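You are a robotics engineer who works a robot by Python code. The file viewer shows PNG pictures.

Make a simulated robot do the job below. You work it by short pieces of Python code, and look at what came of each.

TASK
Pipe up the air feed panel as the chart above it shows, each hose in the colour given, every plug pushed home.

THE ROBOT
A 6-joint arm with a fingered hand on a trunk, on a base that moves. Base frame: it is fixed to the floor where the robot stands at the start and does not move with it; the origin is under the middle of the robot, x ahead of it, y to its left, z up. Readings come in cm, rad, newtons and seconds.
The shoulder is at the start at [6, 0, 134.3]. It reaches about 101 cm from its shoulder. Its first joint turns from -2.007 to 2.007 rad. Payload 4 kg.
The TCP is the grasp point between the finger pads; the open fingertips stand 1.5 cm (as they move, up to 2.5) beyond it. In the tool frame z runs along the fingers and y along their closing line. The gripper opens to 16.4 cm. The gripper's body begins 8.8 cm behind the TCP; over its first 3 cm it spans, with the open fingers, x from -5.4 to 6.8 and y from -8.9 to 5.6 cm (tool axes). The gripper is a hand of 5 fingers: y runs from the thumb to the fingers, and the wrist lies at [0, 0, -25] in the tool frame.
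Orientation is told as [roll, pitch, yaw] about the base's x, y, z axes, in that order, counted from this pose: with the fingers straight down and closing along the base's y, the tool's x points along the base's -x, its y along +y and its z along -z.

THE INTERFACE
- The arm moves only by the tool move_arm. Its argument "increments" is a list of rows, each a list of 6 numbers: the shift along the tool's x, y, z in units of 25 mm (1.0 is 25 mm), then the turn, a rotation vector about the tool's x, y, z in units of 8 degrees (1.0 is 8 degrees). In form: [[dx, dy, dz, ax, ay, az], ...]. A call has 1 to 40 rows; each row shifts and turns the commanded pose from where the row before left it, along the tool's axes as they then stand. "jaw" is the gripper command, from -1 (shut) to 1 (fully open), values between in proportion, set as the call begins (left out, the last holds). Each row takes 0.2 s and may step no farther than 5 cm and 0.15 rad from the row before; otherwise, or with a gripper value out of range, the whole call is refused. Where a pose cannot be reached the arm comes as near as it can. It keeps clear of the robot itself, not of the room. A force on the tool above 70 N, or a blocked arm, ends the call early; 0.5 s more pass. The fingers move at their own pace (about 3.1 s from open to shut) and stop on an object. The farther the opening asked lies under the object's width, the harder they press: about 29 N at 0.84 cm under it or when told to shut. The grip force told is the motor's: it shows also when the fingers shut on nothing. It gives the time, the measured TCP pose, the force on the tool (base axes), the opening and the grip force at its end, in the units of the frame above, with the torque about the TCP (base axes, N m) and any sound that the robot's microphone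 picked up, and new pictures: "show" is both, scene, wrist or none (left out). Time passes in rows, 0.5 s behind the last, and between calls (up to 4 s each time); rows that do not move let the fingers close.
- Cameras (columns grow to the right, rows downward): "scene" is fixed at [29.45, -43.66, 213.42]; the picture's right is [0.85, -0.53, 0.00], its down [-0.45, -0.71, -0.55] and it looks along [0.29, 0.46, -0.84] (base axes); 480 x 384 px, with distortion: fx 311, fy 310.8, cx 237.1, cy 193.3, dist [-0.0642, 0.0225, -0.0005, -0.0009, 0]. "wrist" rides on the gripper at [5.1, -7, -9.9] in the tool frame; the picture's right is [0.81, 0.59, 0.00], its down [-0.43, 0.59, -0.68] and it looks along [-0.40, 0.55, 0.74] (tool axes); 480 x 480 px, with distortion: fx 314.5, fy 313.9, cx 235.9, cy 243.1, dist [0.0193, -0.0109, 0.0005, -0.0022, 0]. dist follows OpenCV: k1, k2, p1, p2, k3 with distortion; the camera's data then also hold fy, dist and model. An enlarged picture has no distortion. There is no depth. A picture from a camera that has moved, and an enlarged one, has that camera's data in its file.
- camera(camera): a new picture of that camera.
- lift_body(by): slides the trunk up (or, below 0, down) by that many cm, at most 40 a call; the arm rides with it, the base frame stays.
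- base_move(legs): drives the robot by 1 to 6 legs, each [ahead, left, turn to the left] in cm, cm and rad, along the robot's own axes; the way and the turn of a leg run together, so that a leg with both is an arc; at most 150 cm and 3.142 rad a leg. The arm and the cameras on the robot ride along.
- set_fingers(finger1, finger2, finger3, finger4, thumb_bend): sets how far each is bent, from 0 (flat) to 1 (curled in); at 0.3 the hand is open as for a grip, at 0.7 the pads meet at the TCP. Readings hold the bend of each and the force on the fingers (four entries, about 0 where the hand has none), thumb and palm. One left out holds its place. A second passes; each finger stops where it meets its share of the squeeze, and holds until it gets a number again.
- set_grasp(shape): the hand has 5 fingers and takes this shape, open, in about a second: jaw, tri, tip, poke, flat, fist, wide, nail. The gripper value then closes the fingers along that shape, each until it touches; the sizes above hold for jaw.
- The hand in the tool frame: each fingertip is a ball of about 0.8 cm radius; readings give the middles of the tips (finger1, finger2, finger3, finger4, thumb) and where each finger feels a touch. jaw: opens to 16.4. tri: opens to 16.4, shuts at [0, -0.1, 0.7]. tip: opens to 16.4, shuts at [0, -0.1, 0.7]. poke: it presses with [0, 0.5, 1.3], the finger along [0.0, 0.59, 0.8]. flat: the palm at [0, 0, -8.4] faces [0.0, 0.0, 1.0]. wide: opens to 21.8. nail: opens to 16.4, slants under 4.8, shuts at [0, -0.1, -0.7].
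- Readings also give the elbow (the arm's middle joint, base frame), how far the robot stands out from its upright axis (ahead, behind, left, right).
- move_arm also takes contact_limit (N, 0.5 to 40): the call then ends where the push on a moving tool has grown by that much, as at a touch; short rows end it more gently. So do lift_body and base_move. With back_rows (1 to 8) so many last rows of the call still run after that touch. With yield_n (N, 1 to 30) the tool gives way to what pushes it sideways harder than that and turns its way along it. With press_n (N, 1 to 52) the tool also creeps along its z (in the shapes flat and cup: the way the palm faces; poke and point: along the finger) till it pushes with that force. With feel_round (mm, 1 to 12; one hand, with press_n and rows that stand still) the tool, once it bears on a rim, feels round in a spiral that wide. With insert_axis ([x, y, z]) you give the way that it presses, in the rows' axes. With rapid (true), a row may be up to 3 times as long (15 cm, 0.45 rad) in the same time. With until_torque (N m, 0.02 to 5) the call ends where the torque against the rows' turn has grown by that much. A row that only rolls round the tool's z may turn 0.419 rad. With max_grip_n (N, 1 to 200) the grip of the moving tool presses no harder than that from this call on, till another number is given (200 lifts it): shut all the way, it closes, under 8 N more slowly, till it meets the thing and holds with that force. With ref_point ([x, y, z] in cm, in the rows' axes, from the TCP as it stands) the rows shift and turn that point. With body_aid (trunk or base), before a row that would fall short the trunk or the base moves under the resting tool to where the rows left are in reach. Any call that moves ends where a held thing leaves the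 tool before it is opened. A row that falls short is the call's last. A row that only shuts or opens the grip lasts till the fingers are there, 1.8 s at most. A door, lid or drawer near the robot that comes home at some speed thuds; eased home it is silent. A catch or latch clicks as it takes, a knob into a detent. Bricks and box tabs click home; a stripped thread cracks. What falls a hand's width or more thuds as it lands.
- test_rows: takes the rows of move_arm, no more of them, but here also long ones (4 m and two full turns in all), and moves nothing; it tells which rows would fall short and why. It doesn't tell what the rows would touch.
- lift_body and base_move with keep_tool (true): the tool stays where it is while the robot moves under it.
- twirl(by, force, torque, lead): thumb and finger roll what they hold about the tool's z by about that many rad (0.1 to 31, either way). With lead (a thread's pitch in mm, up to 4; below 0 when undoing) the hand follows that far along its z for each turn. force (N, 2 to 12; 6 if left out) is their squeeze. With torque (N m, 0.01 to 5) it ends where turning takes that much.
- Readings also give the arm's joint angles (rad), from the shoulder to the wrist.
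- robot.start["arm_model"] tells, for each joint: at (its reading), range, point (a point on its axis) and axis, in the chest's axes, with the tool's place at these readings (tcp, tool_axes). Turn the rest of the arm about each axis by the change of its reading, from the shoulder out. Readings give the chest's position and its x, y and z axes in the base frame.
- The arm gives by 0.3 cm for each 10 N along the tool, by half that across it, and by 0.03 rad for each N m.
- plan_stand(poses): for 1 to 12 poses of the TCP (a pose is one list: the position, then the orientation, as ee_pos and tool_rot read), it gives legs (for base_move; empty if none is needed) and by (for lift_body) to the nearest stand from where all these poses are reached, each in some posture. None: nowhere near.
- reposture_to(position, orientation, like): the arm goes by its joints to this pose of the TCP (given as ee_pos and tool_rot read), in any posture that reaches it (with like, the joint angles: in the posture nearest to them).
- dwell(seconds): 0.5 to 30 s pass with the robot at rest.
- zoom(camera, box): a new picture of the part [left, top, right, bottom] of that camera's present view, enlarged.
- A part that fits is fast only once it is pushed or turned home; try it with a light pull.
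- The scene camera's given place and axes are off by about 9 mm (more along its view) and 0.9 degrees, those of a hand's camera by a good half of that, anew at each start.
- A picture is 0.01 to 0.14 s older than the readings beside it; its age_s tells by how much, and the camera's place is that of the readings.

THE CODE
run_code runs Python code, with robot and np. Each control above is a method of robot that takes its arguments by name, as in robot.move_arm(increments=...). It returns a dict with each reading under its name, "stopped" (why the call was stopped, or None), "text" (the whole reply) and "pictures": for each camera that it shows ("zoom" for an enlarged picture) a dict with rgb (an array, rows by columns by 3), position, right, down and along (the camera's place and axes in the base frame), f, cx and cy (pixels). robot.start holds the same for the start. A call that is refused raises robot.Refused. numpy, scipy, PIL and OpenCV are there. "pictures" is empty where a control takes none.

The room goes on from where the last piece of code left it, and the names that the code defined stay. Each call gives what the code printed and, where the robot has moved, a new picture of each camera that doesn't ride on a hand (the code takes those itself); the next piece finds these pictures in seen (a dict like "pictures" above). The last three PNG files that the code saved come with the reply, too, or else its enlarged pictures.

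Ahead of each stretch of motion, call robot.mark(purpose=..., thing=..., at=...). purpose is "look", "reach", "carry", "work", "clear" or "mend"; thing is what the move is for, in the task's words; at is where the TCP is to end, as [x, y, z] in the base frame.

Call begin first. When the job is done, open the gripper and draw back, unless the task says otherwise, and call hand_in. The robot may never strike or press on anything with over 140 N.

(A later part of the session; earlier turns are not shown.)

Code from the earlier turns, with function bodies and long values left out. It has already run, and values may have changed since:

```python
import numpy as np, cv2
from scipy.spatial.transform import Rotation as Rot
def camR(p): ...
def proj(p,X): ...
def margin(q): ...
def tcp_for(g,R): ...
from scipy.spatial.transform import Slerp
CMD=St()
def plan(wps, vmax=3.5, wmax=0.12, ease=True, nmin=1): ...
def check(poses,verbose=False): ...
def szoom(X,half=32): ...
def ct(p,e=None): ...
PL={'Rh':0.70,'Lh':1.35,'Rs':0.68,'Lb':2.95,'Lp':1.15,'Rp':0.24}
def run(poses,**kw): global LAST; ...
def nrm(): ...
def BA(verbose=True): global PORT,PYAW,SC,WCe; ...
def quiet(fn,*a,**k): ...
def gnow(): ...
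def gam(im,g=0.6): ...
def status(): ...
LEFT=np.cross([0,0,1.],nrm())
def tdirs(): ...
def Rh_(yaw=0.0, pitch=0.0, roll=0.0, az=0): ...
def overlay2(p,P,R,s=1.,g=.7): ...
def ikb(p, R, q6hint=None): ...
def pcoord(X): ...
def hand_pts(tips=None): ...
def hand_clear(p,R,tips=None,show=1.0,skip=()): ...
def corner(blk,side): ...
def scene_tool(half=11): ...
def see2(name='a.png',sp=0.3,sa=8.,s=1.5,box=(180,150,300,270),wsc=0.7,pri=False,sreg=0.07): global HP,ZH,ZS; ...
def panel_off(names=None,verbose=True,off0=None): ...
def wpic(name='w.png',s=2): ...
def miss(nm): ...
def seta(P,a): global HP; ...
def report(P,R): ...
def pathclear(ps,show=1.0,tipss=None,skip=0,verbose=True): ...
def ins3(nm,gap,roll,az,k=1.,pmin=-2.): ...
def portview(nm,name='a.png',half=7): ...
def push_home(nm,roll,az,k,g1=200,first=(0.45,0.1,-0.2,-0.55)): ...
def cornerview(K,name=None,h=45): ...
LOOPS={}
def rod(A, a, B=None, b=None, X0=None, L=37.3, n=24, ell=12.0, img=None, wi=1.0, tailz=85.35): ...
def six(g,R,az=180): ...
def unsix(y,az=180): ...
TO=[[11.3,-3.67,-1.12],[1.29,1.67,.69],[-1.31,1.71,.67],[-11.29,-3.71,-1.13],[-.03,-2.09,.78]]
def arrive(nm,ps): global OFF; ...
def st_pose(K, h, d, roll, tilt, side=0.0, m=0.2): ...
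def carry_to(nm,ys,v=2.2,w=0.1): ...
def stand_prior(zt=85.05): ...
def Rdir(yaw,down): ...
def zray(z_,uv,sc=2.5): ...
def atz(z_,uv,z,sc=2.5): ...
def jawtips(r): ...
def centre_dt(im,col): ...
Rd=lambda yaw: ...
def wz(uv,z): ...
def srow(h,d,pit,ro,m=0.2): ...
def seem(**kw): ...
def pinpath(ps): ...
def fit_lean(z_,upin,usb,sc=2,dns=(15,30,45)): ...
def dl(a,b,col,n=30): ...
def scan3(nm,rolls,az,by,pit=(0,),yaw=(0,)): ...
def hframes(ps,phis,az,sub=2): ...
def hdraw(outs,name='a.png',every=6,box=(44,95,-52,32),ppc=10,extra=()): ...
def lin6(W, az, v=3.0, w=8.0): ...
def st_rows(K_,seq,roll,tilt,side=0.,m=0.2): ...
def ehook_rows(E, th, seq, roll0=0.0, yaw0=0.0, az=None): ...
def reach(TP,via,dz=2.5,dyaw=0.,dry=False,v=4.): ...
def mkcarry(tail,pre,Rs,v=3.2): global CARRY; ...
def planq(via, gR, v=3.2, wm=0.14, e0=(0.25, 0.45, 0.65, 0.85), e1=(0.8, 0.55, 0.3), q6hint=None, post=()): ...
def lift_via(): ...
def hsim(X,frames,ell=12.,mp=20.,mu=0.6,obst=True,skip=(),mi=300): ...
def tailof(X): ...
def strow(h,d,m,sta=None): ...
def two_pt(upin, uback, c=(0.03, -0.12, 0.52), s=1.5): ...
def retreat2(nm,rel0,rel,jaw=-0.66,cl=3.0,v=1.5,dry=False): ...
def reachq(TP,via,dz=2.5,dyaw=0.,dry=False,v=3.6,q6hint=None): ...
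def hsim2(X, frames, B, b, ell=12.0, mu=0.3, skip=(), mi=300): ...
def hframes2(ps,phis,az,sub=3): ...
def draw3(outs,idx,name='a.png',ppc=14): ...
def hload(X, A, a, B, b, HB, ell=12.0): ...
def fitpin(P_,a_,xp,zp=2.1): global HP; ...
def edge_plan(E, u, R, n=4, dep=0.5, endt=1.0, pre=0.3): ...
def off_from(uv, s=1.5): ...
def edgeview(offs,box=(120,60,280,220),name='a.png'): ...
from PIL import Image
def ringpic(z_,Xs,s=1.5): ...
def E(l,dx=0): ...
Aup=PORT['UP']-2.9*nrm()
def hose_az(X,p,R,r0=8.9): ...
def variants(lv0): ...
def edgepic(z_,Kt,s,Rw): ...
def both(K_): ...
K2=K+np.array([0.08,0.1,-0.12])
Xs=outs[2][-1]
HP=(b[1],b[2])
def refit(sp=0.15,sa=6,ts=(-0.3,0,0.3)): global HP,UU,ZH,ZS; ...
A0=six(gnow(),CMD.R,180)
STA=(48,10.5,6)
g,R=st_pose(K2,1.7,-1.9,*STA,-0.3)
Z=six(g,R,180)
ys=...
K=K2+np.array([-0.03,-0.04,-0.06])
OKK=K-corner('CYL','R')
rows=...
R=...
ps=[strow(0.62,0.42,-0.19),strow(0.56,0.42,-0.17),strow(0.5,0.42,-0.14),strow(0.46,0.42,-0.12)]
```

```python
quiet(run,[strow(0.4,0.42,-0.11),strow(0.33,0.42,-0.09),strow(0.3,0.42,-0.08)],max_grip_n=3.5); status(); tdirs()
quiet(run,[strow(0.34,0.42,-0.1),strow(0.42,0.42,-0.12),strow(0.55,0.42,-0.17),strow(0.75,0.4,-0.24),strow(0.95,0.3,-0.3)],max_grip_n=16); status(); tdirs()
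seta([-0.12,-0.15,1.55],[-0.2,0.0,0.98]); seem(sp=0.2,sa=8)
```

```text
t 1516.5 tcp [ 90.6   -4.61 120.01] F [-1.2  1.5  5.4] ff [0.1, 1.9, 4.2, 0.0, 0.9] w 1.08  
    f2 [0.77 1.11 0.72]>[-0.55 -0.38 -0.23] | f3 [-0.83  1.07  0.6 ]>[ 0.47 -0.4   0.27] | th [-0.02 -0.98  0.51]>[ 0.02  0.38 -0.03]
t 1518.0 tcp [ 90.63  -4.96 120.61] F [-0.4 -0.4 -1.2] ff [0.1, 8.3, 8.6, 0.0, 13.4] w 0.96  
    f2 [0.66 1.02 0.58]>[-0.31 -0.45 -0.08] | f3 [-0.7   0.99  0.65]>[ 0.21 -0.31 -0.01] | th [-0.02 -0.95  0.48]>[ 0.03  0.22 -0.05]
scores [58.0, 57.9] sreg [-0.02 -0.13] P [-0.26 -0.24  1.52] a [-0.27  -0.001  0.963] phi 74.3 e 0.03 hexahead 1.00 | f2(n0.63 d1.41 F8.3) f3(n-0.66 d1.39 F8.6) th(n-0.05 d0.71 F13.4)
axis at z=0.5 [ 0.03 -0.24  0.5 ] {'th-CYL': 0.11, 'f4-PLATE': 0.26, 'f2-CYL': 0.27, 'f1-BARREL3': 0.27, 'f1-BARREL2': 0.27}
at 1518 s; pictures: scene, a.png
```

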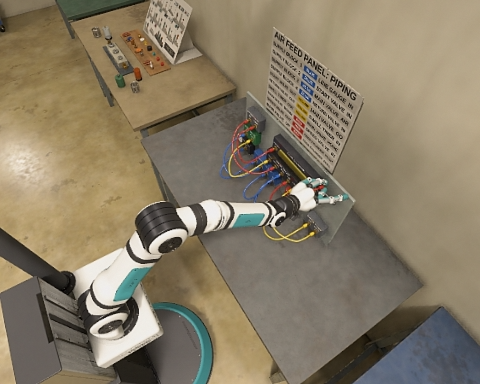

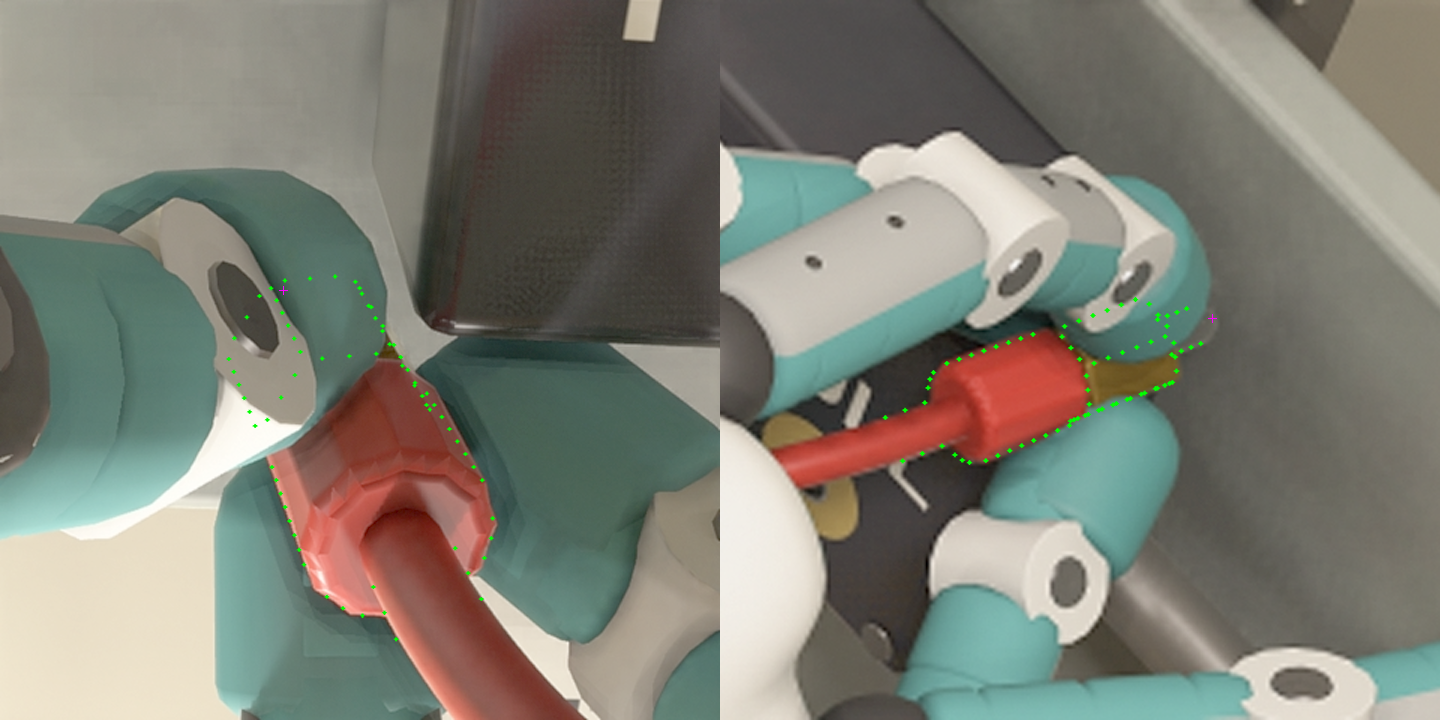

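```python
OFF=np.array([-0.03,-0.15,0.18]); seta([-0.23,-0.2,1.55],[-0.25,0.0,0.968])
Pal=np.array([0.03,-0.2,1.57])
for r_ in range(-10,101,10):
    R=Rh_(roll=r_,az=180); p=PORT['PULL']+OFF-R@Pal
    g,R1=ins3('PULL',-0.3,r_,180,0.75)
    print(r_,'m%.0f'%np.degrees(margin(ikb(p,R)[0])),hand_clear(p-OFF,R,None,0.6),'| mouth',hand_clear(tcp_for(g,R1)-OFF,R1,None,0.4),'| open',hand_clear(p-OFF-0.3*nrm(),R,TO,0.4))
```

```text
-10 m28 {'f3-BARREL': -0.57, 'f3-BARREL2': -0.55, 'f2-BARREL2': -0.16, 'f3-BARREL3': -0.05, 'f3-CYL': 0.09, 'f2-BARREL': 0.14, 'f2-CYL': 0.16, 'f2-BARREL3': 0.22, 'th-CYL': 0.26} | mouth {'f3-BARREL': -0.36, 'f3-BARREL2': -0.1, 'f2-BARREL': 0.32, 'f3-BARREL3': 0.39} | open {'f3-BARREL2': -0.65, 'f3-BARREL': -0.44, 'f3-BARREL3': -0.25, 'f2-BARREL2': -0.07, 'f2-BARREL3': 0.02, 'th-CYL': 0.26, 'f2-BARREL': 0.3, 'f2-CYL': 0.35, 'f3-CYL': 0.37}
0 m28 {'f3-BARREL2': -0.43, 'f2-BARREL2': -0.41, 'f2-BARREL': -0.27, 'f3-BARREL': -0.16, 'f3-BARREL3': 0.06, 'f2-BARREL3': 0.09, 'f3-CYL': 0.09, 'f2-CYL': 0.16, 'th-CYL': 0.26} | mouth {'f3-BARREL': -0.07, 'f3-BARREL2': -0.05, 'f2-BARREL': 0.09, 'f2-BARREL2': 0.3} | open {'f2-BARREL2': -0.43, 'f3-BARREL2': -0.42, 'f3-BARREL3': -0.16, 'f2-BARREL3': -0.15, 'f2-BARREL': -0.09, 'f3-BARREL': -0.03, 'th-CYL': 0.26, 'f2-CYL': 0.35, 'f3-CYL': 0.37}
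10 m28 {'f2-BARREL': -0.67, 'f2-BARREL2': -0.49, 'f3-BARREL2': -0.11, 'f2-BARREL3': -0.0, 'f3-CYL': 0.09, 'f2-CYL': 0.16, 'f3-BARREL3': 0.19, 'f3-BARREL': 0.24, 'th-CYL': 0.26} | mouth {'f2-BARREL': -0.05, 'f3-BARREL2': 0.16, 'f3-BARREL': 0.21, 'f2-BARREL2': 0.23} | open {'f2-BARREL2': -0.6, 'f2-BARREL': -0.48, 'f2-BARREL3': -0.25, 'f3-BARREL2': -0.04, 'f3-BARREL3': 0.02, 'th-CYL': 0.26, 'f2-CYL': 0.35, 'f3-BARREL': 0.37, 'f3-CYL': 0.37}
20 m28 {'f2-BARREL': -0.85, 'f2-BARREL2': -0.5, 'f2-BARREL3': -0.05, 'f3-CYL': 0.09, 'f2-CYL': 0.16, 'th-CYL': 0.26, 'f3-BARREL2': 0.28, 'f3-BARREL3': 0.41, 'f3-BARREL': 0.57} | mouth {'f2-BARREL': -0.11, 'f2-BARREL2': 0.19, 'f3-BARREL2': 0.4} | open {'f2-BARREL': -0.83, 'f2-BARREL2': -0.73, 'f2-BARREL3': -0.29, 'th-CYL': 0.26, 'f3-BARREL3': 0.32, 'f2-CYL': 0.35, 'f3-BARREL2': 0.37, 'f3-CYL': 0.37}
30 m29 {'f2-BARREL': -0.85, 'f2-BARREL2': -0.5, 'f2-BARREL3': -0.07, 'f3-CYL': 0.09, 'f2-CYL': 0.16, 'th-CYL': 0.26} | mouth {'f2-BARREL': -0.12, 'f2-BARREL2': 0.18} | open {'f2-BARREL': -0.95, 'f2-BARREL2': -0.79, 'f2-BARREL3': -0.29, 'th-CYL': 0.26, 'f2-CYL': 0.35, 'f3-CYL': 0.37}
40 m29 {'f2-BARREL': -0.85, 'f2-BARREL2': -0.5, 'f2-BARREL3': -0.05, 'f3-CYL': 0.09, 'f2-CYL': 0.16, 'th-CYL': 0.26} | mouth {'f2-BARREL': -0.11, 'f2-BARREL2': 0.19} | open {'f2-BARREL': -0.95, 'f2-BARREL2': -0.78, 'f2-BARREL3': -0.29, 'th-CYL': 0.26, 'f2-CYL': 0.35, 'f3-CYL': 0.37}
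50 m29 {'f2-BARREL': -0.74, 'f2-BARREL2': -0.49, 'f2-BARREL3': 0.0, 'f3-CYL': 0.09, 'f2-CYL': 0.16, 'th-CYL': 0.26} | mouth {'f2-BARREL': -0.06, 'f2-BARREL2': 0.23} | open {'f2-BARREL': -0.76, 'f2-BARREL2': -0.71, 'f2-BARREL3': -0.28, 'th-CYL': 0.26, 'f2-CYL': 0.35, 'f3-CYL': 0.37}
60 m29 {'f2-BARREL2': -0.43, 'f2-BARREL': -0.34, 'f3-CYL': 0.09, 'f2-BARREL3': 0.1, 'f2-CYL': 0.16, 'th-CYL': 0.26, 'f1-MAIN': 0.36} | mouth {'f2-BARREL': 0.08, 'f2-BARREL2': 0.3} | open {'f2-BARREL2': -0.6, 'f2-BARREL': -0.39, 'f2-BARREL3': -0.24, 'th-CYL': 0.26, 'f2-CYL': 0.35, 'f3-CYL': 0.37}
70 m29 {'f2-BARREL2': -0.22, 'f2-BARREL': 0.07, 'f3-CYL': 0.09, 'f2-CYL': 0.16, 'f2-BARREL3': 0.21, 'th-CYL': 0.26, 'f1-MAIN': 0.32} | mouth {'f2-BARREL': 0.32} | open {'f2-BARREL2': -0.38, 'f2-BARREL3': -0.12, 'f2-BARREL': -0.0, 'th-CYL': 0.26, 'f2-CYL': 0.35, 'f3-CYL': 0.37}
80 m29 {'f3-CYL': 0.09, 'f2-BARREL2': 0.14, 'f2-CYL': 0.16, 'th-CYL': 0.26, 'f2-BARREL3': 0.37, 'f2-BARREL': 0.47} | mouth {} | open {'f2-BARREL2': 0.01, 'f2-BARREL3': 0.07, 'th-CYL': 0.26, 'f2-CYL': 0.35, 'f3-CYL': 0.37, 'f2-BARREL': 0.39}
90 m29 {'f3-CYL': 0.09, 'f2-CYL': 0.16, 'th-CYL': 0.26, 'f1-BARREL3': 0.45, 'f2-BARREL2': 0.52} | mouth {} | open {'th-CYL': 0.26, 'f2-CYL': 0.35, 'f2-BARREL3': 0.36, 'f3-CYL': 0.37}
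100 m29 {'f1-BARREL2': -0.85, 'f1-BARREL': -0.36, 'f1-BARREL3': -0.33, 'f3-CYL': 0.09, 'f2-CYL': 0.16, 'th-CYL': 0.26, 'f1-CYL': 0.32} | mouth {} | open {'th-CYL': 0.26, 'f2-CYL': 0.35, 'f3-CYL': 0.37}
at 1518 s; pictures: none, as the robot has not moved
```

```python
ROLL=86.; NM='PULL'; KK=0.8
A0=six(gnow(),CMD.R,180); Zs=six(*ins3('PULL',1.0,ROLL,180,KK),180); print(A0.round(1),Zs.round(1))
ys=[A0+[-1.2,-0.1,0.1,0,0,0],A0+[-2.7,0,0,3,0,0],np.r_[A0[0]-3.5,-3.6,117.6,70,5,9],Zs+[-0.4,-0.2,0.6,-2,0,0],Zs]
ps,ok=carry_to(NM,ys,1.8,0.1); print(ok)
print([pcoord(p+R@(HP[0]+HP[1][:,0])-OFF)[0].round(1).tolist() for p,R in ps])
g1,R1=ins3('PULL',-1.0,ROLL,180,0.); pp=[(CMD.p,CMD.R)]+ps+[(tcp_for(g1,R1),R1)]; F=hframes2(pp,np.full(len(pp),76.),180,3)
f0=hframes2([pp[0],pp[0]],[16.,76.],180,12); o0,_=hsim2(Xs,f0,Aup,-nrm()); out,tq=hsim2(o0[-1],F,Aup,-nrm())
print([hose_az(out[3*i],*pp[i],4.5) for i in range(0,len(pp),2)]); print([(pp[i][1].T@tq[3*i]).round(2).tolist() for i in range(0,len(pp),3)])
draw3([out],list(range(0,len(out),10))+[-1])
Image.fromarray(gam(cv2.resize(szoom(np.array([82,4,108.]),30)['rgb'],None,fx=1.8,fy=1.8,interpolation=cv2.INTER_CUBIC),.7)).save('b.png')
```

```text
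[ 91.2  -5.  120.3  48.9  11.4   3.9] [ 87.7  -2.1 114.7  86.    0.8  11.4]
rows 10 margin 27 deg, max dq 0.11, min|q5| 29, end q [  1.  42. 102. -17. -54.   6.]
clear {}
loops {}
True
[[1.9, -5.2, 120.2], [0.5, -5.2, 120.2], [-0.4, -5.0, 119.9], [-0.7, -4.6, 119.2], [-0.8, -4.1, 118.3], [-1.0, -3.6, 117.4], [-1.2, -3.1, 116.6], [-1.4, -2.5, 115.8], [-1.4, -2.1, 115.0], [-1.0, -2.0, 114.5]]
[(-2, -7.1), (-5, -6.2), (-3, -6.5), (-3, -7.8), (-3, -7.8), (-3, -7.9)]
[[0.01, -0.08, 0.0], [0.0, -0.11, 0.0], [0.02, -0.06, 0.0], [0.02, -0.07, 0.01]]
at 1518 s; pictures: a.png, b.png
```

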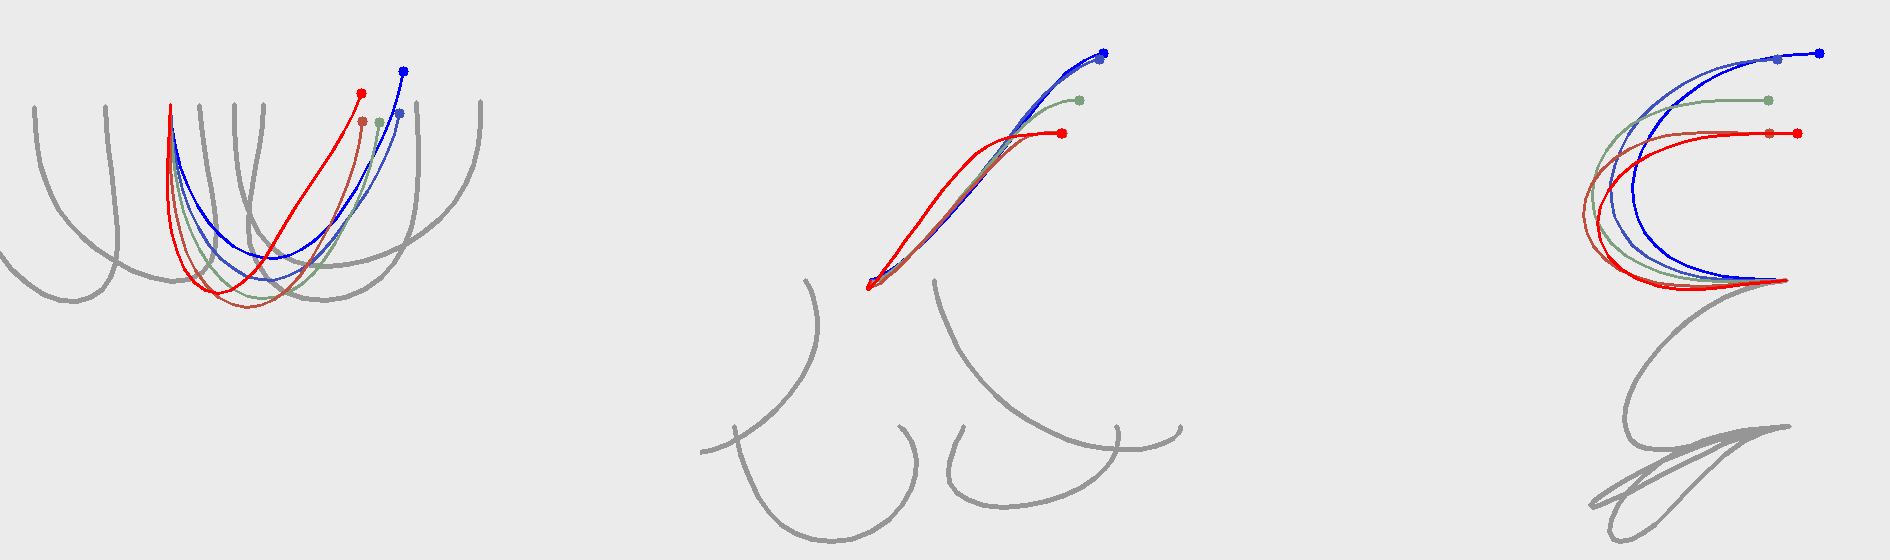

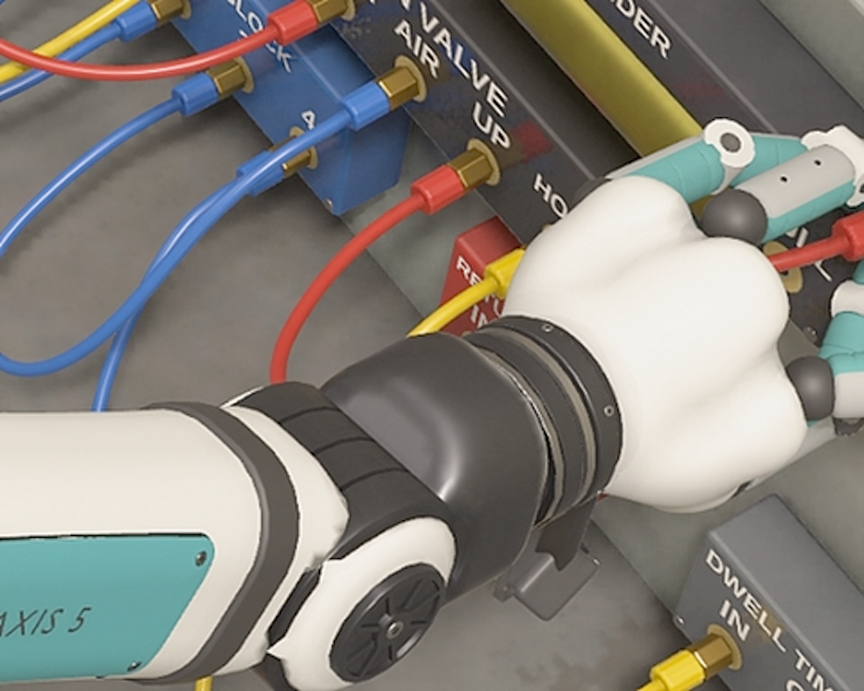

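```python
wpic()
Image.fromarray(gam(cv2.resize(szoom(np.array([77,0,112.]),20)['rgb'],None,fx=2,fy=2,interpolation=cv2.INTER_CUBIC),.6)).save('b.png')
```

```text
at 1518 s; pictures: w.png, b.png
```

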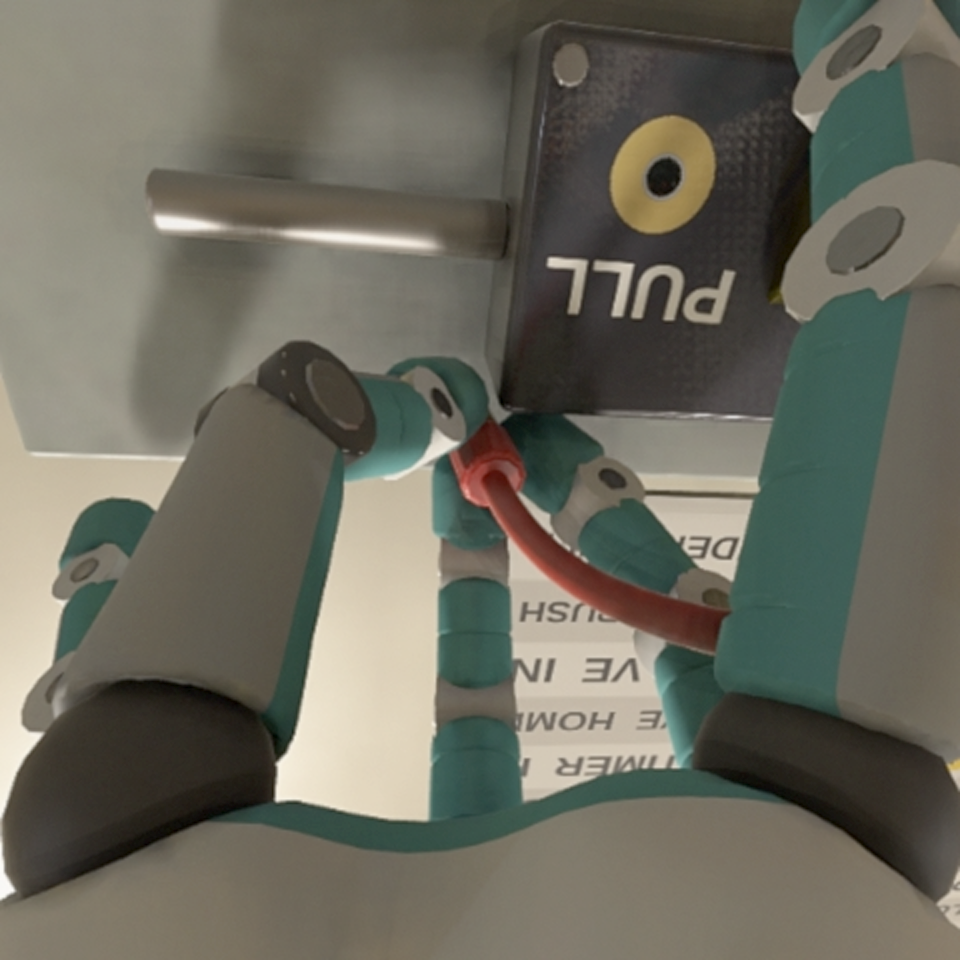

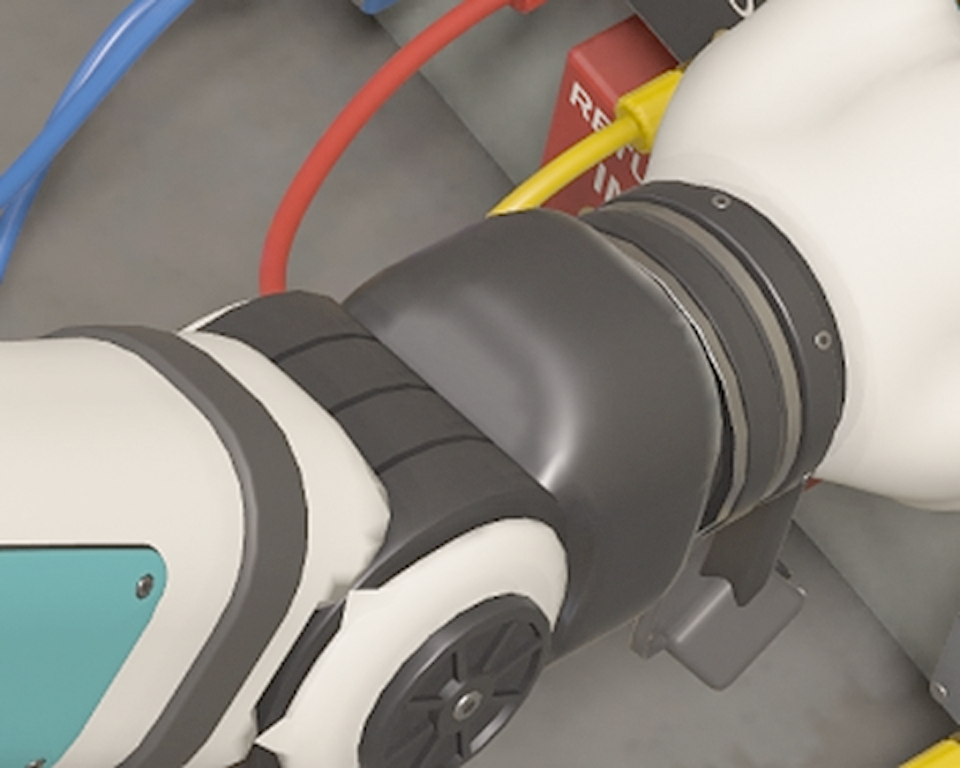

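```python
arrive(NM,ps); wpic()
```

```text
t 1520.4 tcp [ 87.08  -2.18 114.89] F [ 0.4  0.4 -0.3] ff [0.0, 8.3, 8.6, 0.0, 13.5] w 0.96  
    f2 [0.66 1.02 0.58]>[-0.34 -0.36 -0.02] | f3 [-0.68  0.92  0.56]>[ 0.36 -0.38  0.16] | th [-0.02 -0.95  0.48]>[0.11 0.27 0.  ]
PULL [-0.04 -0.11  0.1 ] 46% => off [-0.01 -0.12  0.12] sd [0.19 0.08 0.12]
scores [41.2, 38.6] sreg [-0.05 -0.11] P [-0.21 -0.31  1.42] a [-0.276  0.002  0.961] phi 74.0 e 0.06 hexahead 0.91 | f2(n0.60 d1.46 F8.3) f3(n-0.69 d1.41 F8.6) th(n-0.08 d0.64 F13.5)
pin end: gap 1.15 left -0.07 up -0.10 | tilt left -4.5 up 0.4
at 1520 s; pictures: scene, a.png, w.png
```

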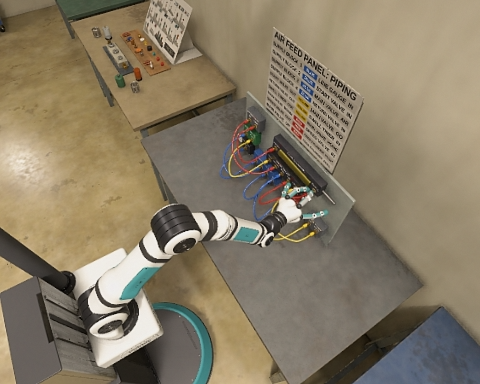

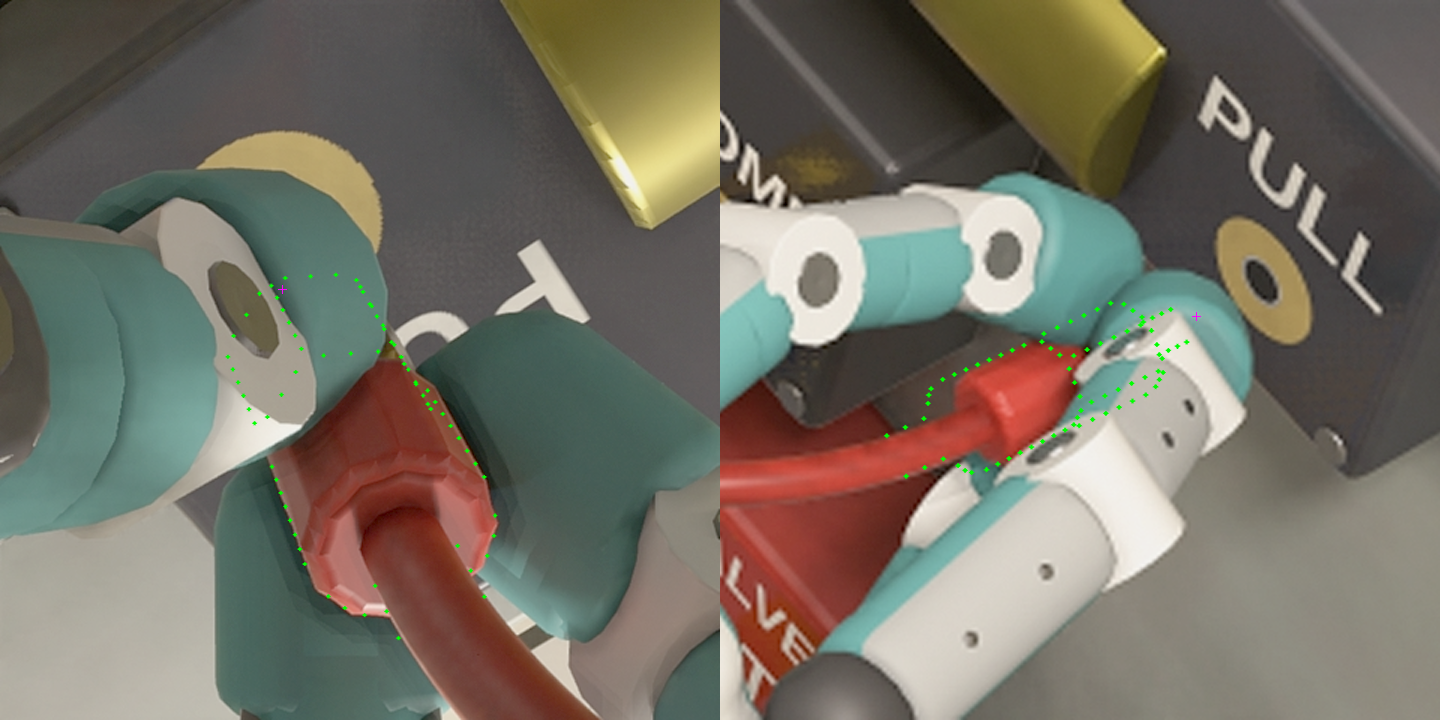

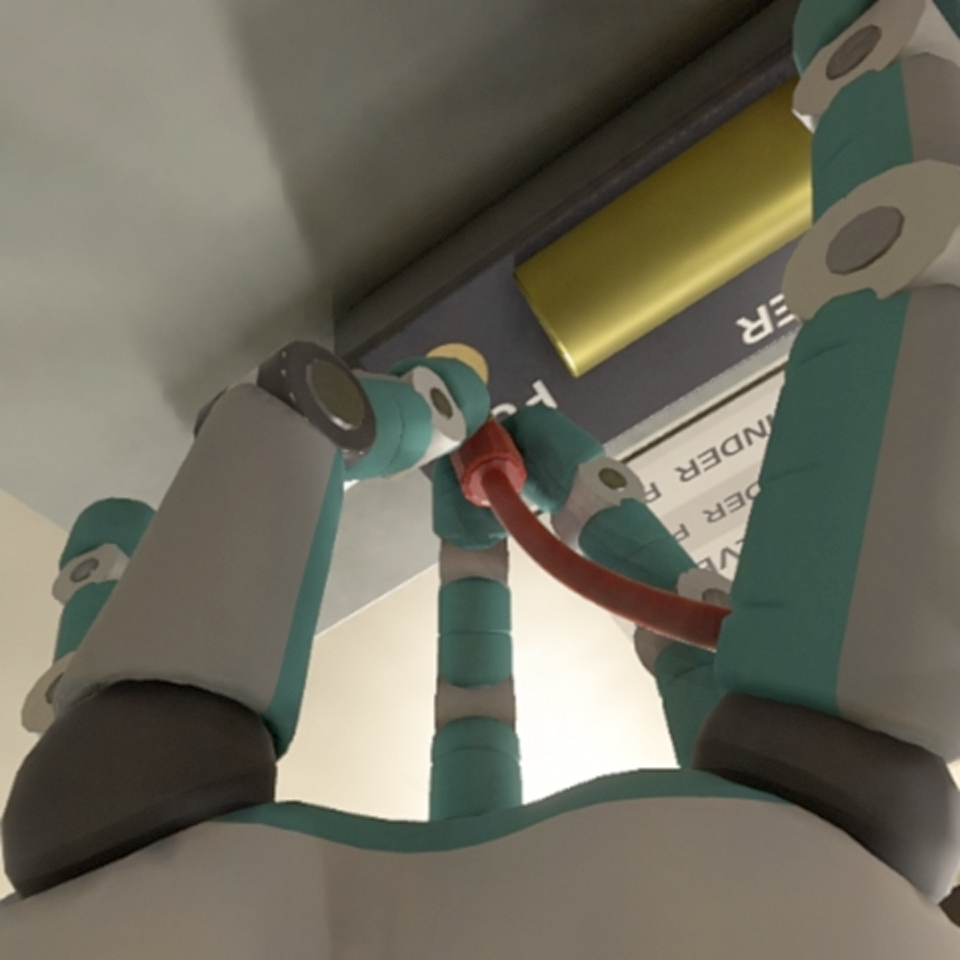

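```python
ZH=ct(robot.zoom(camera='wrist',box=[185,155,295,265])['pictures']['zoom']); ZS=scene_tool(7)
def duo(P,R,off,sh=(0,0)):
    Xp=CMD.R.T@(PORT[NM]+off-CMD.p); t=np.linspace(0,2*np.pi,36,endpoint=False); ring=Xp+0.95*(np.outer(np.cos(t),CMD.R.T@LEFT)+np.outer(np.sin(t),CMD.R.T@[0,0,1.])); nt=CMD.R.T@nrm(); pe=P+PL['Lp']*R[:,0]; ims=[]
    for z_,s,d in ((ZH,1.8,np.zeros(3)),(ZS,2.25,camR(ZS)[:,:2]@np.array(sh,float))):
        im=overlay2(z_,P+d,R,s,.65).copy()
        for u in proj(z_,np.vstack([ring,Xp])+d): cv2.circle(im,tuple(((u+.5)*s-.5).round().astype(int).tolist()),1,(255,0,255),-1)
        for u in proj(z_,np.array([pe+k*nt for k in np.linspace(0,(Xp-pe)@nt,5)])+d): cv2.circle(im,tuple(((u+.5)*s-.5).round().astype(int).tolist()),2,(0,255,255),-1)
        ims.append(im[:864,:1000])
    Image.fromarray(np.hstack(ims)).save('a.png')
o=np.array(ZH['position']); UU=HP[0]-2.2*HP[1][:,0]-o; UU/=np.linalg.norm(UU); print(UU)
seta(HP[0]+0.3*UU,HP[1][:,0]); report(*HP); duo(*HP,OFF); miss(NM)
```

```text
[-0.363  0.544  0.757]
P [-0.32 -0.15  1.64] a [-0.276  0.002  0.961] phi 74.0 e 0.02 hexahead 1.16 | f2(n0.65 d1.34 F8.3) f3(n-0.65 d1.25 F8.6) th(n-0.03 d0.80 F13.5)
pin end: gap 0.91 left -0.12 up 0.07 | tilt left -4.5 up 0.4
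at 1520 s; pictures: a.png
```

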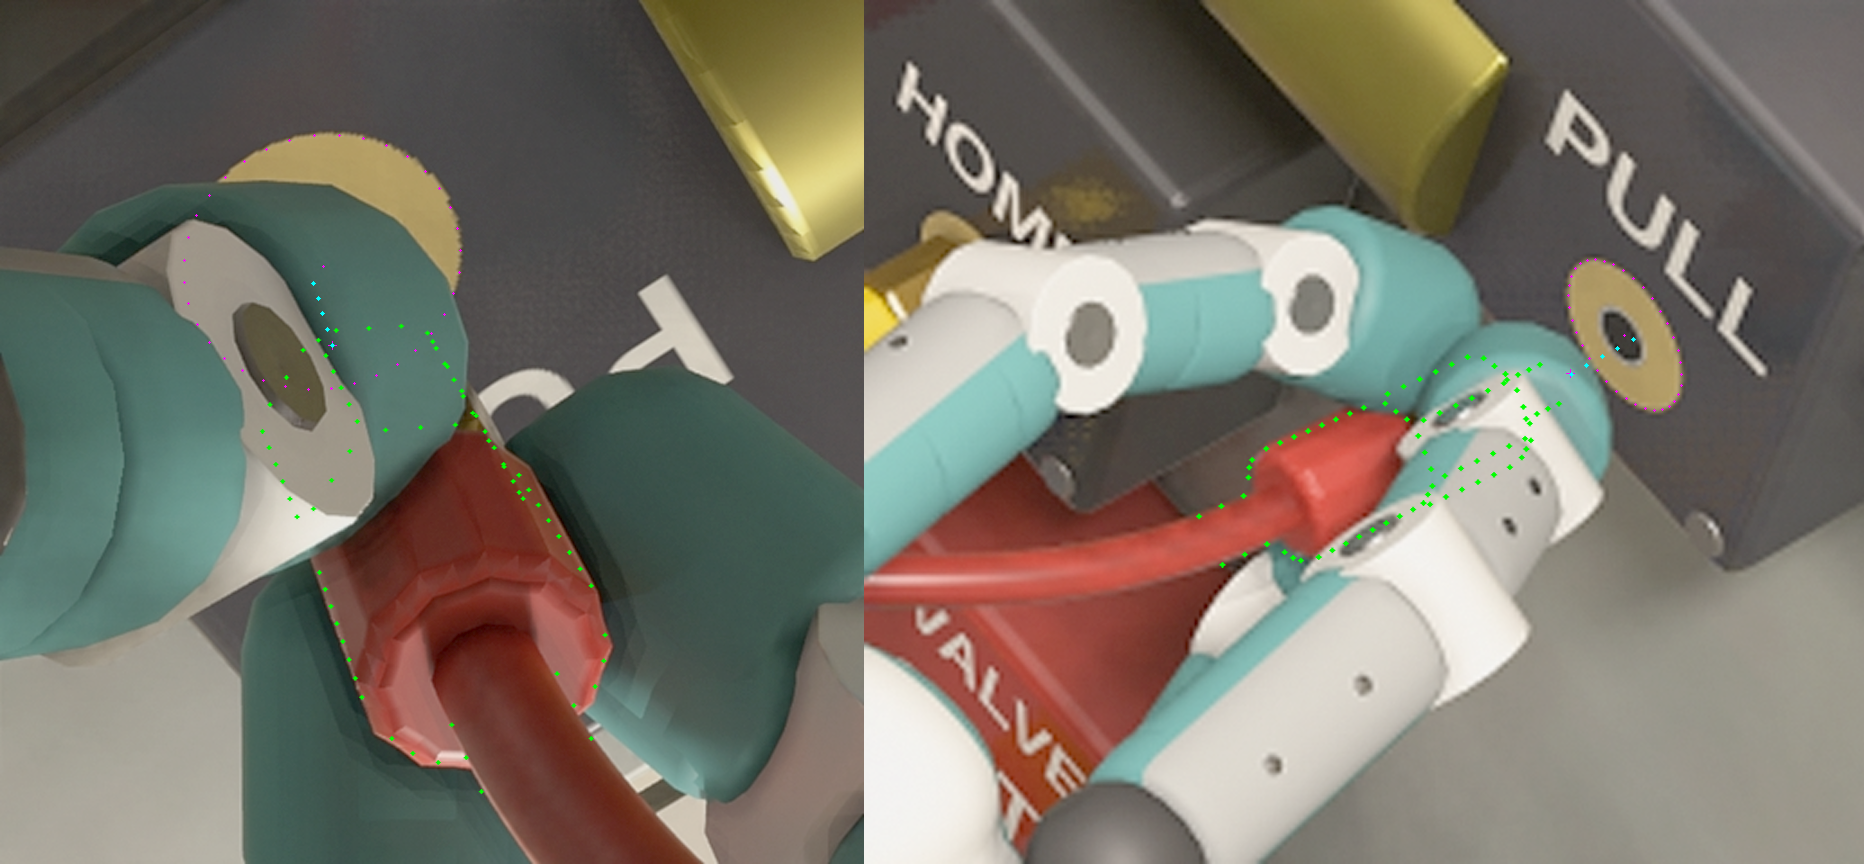

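```python
seta([-0.35,-0.12,1.69],[-0.28,-0.01,0.96]); KK=0.72; miss(NM)
g,R=ins3(NM,-1.05,ROLL,180,KK); hc=hand_clear(tcp_for(g,R)-OFF,R,None,0.6); print(hc)
if min(hc.values())>0.05:
    ok=push_home(NM,ROLL,180,KK,g1=16,first=(0.55,0.3,0.05,-0.25,-0.55)); print(ok); tdirs()
    portview(NM,'a.png',8); wpic()
```

```text
pin end: gap 0.86 left -0.15 up 0.08 | tilt left -4.8 up -0.2
{'f3-CYL': 0.18, 'th-CYL': 0.37, 'f2-CYL': 0.43, 'f2-BARREL2': 0.53}
t 1521.7 tcp [ 88.48  -2.13 114.73] F [-4.4  1.   0. ] ff [0.0, 8.7, 8.7, 0.0, 14.7] w 0.96  
t 1522.7 tcp [ 89.53  -2.19 114.74] F [-13.3   0.9   1.2] ff [0.0, 17.9, 22.4, 0.1, 29.2] w 1.01  ['heard: snap']
t 1523.5 tcp [ 88.7   -2.2  114.74] F [2.1 0.1 1. ] ff [0.2, 16.8, 16.8, 0.0, 26.7] w 1.0  
gap at the pull -0.76
True
    f2 [0.82 0.92 0.63]>[-0.46 -0.29 -0.18] | f3 [-0.65  0.85  0.63]>[ 0.36 -0.26 -0.1 ] | th [ 0.06 -0.8   0.4 ]>[-0.09  0.18  0.03]
at 1524 s; pictures: scene, a.png, w.png
```

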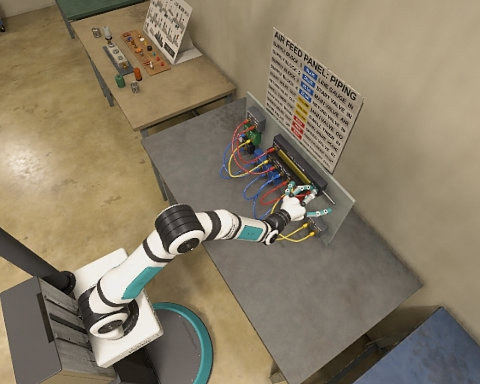

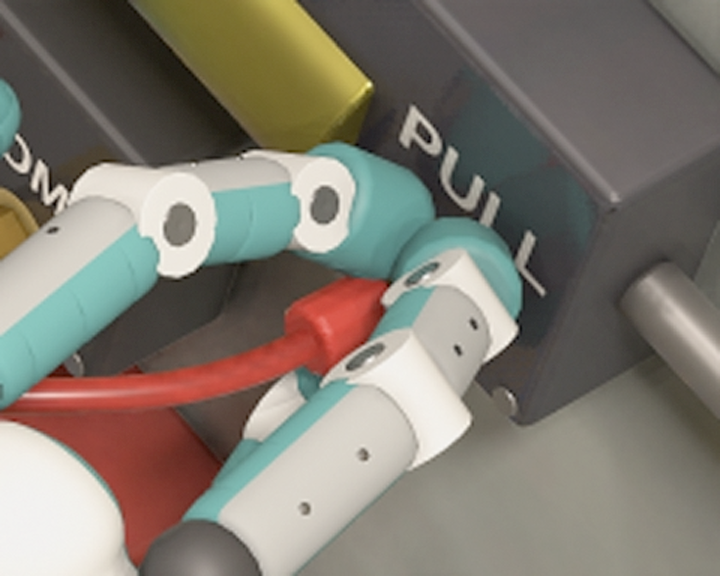

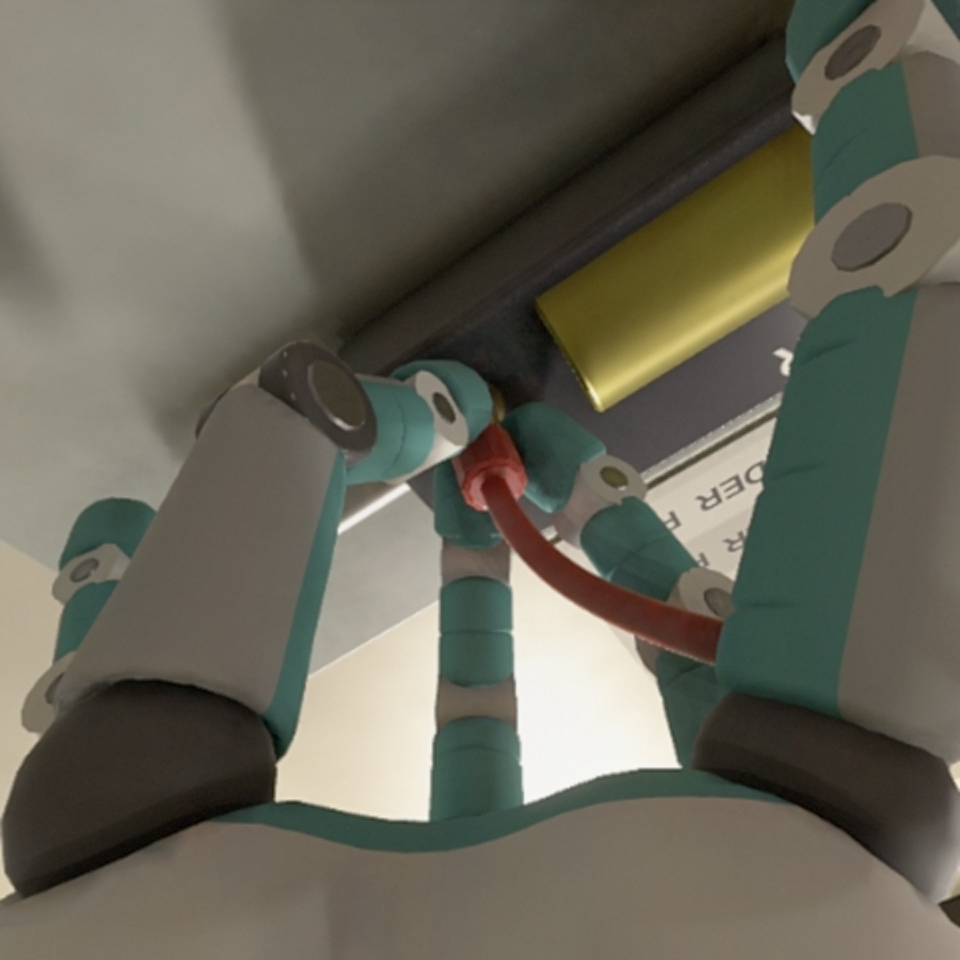

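```python
Apl=PORT['PULL']-2.9*nrm(); XU=rod(Aup,-nrm(),Apl,-nrm()); print(XU[::3].round(1))
LOOPS[('UP','PULL')]=XU
A0=six(gnow(),CMD.R,180); print(A0.round(1))
rel=np.array([(-1.5,0,0,0,0,0),(-4,-0.2,0,-10,0,0),(-7,-0.8,0.4,-25,1,2),(-11,-2.0,1.4,-33,3,2),(-16,-4,3.5,-36,8,0)],float)
retreat2('PULL',np.array([0.05,0,0,0,0,0]),rel,dry=True)
A=A0; keep=(CMD.p.copy(),CMD.R.copy()); ps=plan([unsix(A+y,180) for y in rel],1.5,0.09,True)
def hfr(ps,tips):
    Bh=hand_pts(tips)[0]; t=np.arange(len(ps)); u=np.arange(0,len(ps)-1+1e-6,1/3); Rr=Slerp(t,Rot.from_matrix(np.array([R for _,R in ps])))(u).as_matrix(); Pp=np.array([p for p,_ in ps])
    return [(Apl,-nrm(),np.c_[np.array([np.interp(s,t,Pp[:,i]) for i in range(3)])-OFF+Bh[:,:3]@R.T,Bh[:,3]]) for s,R in zip(u,Rr)]
pp=[keep]*2+ps; o2,tq=hsim2(out[-1],hfr(pp,TO),Aup,-nrm(),skip=(('UP','PULL'),)); print([round(float(np.abs(o-XU[::-1]).max()),1) for o in o2[::3]]); draw3([o2],list(range(0,len(o2),9))+[-1])
```

```text
[[ 87.6  11.9 104. ]
 [ 83.   11.4 103.3]
 [ 78.8   9.7 102.5]
 [ 75.6   6.5 103. ]
 [ 74.5   2.6 105.1]
 [ 76.   -0.4 108.3]
 [ 79.2  -1.9 111.3]
 [ 83.2  -2.2 113.5]
 [ 87.8  -2.  114.5]]
[ 89.3  -2.1 114.5  86.    0.4  11.6]
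rows 15 margin 18 deg, max dq 0.09, min|q5| 52, end q [  7.  18. 129. -25. -52. -27.]
clear {'f3-CYL': (0.18, 0), 'f2-BARREL2': (0.2, 0), 'th-CYL': (0.3, 0), 'f2-BARREL3': (0.4, 0), 'th-plug PULL': (0.48, 0)}
loops {'ca-PULL': (-2.12, 'row 2', 'cam', '16cm'), 'pa-PULL': (-1.31, 'row 0', 'palm', '9cm'), 'f1-PULL': (-0.38, 'row 10', 'f10', '18cm')}
not run
[4.0, 3.8, 3.9, 4.3, 4.4, 3.9, 3.5, 3.3, 2.7, 2.4, 1.9, 1.4, 0.3, 0.1, 0.1, 0.1, 0.1]
at 1524 s; pictures: a.png
```

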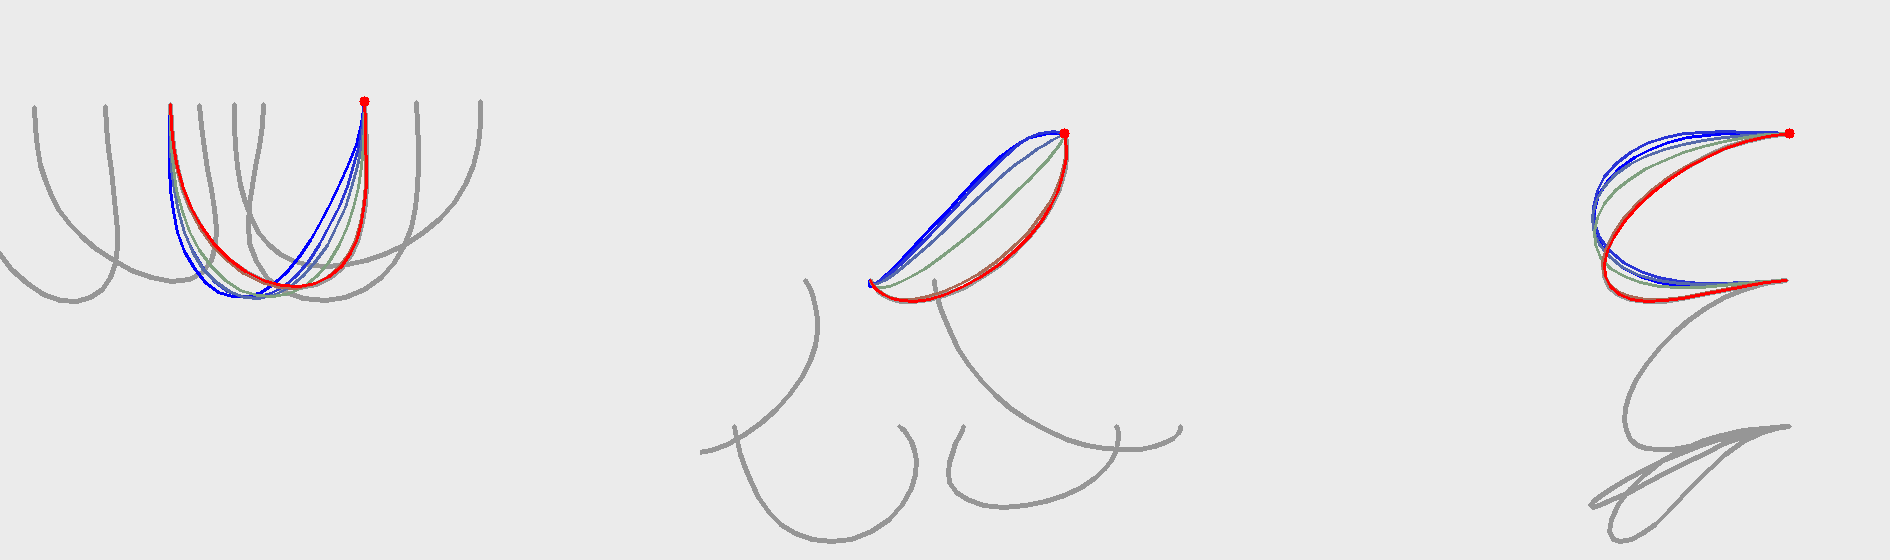

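```python
rel=np.array([(-1.5,0,0,0,0,0),(-4,-0.2,0,-11,0,0),(-7,-0.8,0.1,-27,1,1),(-11,-2.0,0.5,-38,3,0),(-17,-4,2.0,-42,8,-3)],float)
retreat2('PULL',np.array([0.05,0,0,0,0,0]),rel,cl=3.0)
portview('PULL','a.png',9); wpic()
Image.fromarray(gam(cv2.resize(szoom(np.array([82,4,106.]),34)['rgb'],None,fx=2,fy=2,interpolation=cv2.INTER_CUBIC),.7)).save('b.png')
```

```text
rows 16 margin 15 deg, max dq 0.09, min|q5| 54, end q [  6.  19. 132. -19. -54. -37.]
clear {'f3-CYL': (0.18, 0), 'f2-BARREL2': (0.2, 0), 'th-CYL': (0.3, 0), 'f2-BARREL3': (0.4, 0), 'th-plug PULL': (0.48, 0)}
loops {'ca-PULL': (-2.12, 'row 2', 'cam', '16cm'), 'pa-PULL': (-1.31, 'row 0', 'palm', '9cm'), 'f1-PULL': (-0.88, 'row 10', 'f10', '17cm')}
t 1525.2 tcp [ 88.75  -2.2  114.74] F [-1.6 -0.7  0. ] ff [0.0, 0.0, 1.9, 0.0, 0.1] w 2.8  
t 1532.7 tcp [ 71.7   -6.04 116.76] F [-0.3 -0.8  1. ] ff [0.0, 0.1, 0.0, 0.1, 0.0] w 2.81
at 1533 s; pictures: scene, a.png, w.png, b.png
```

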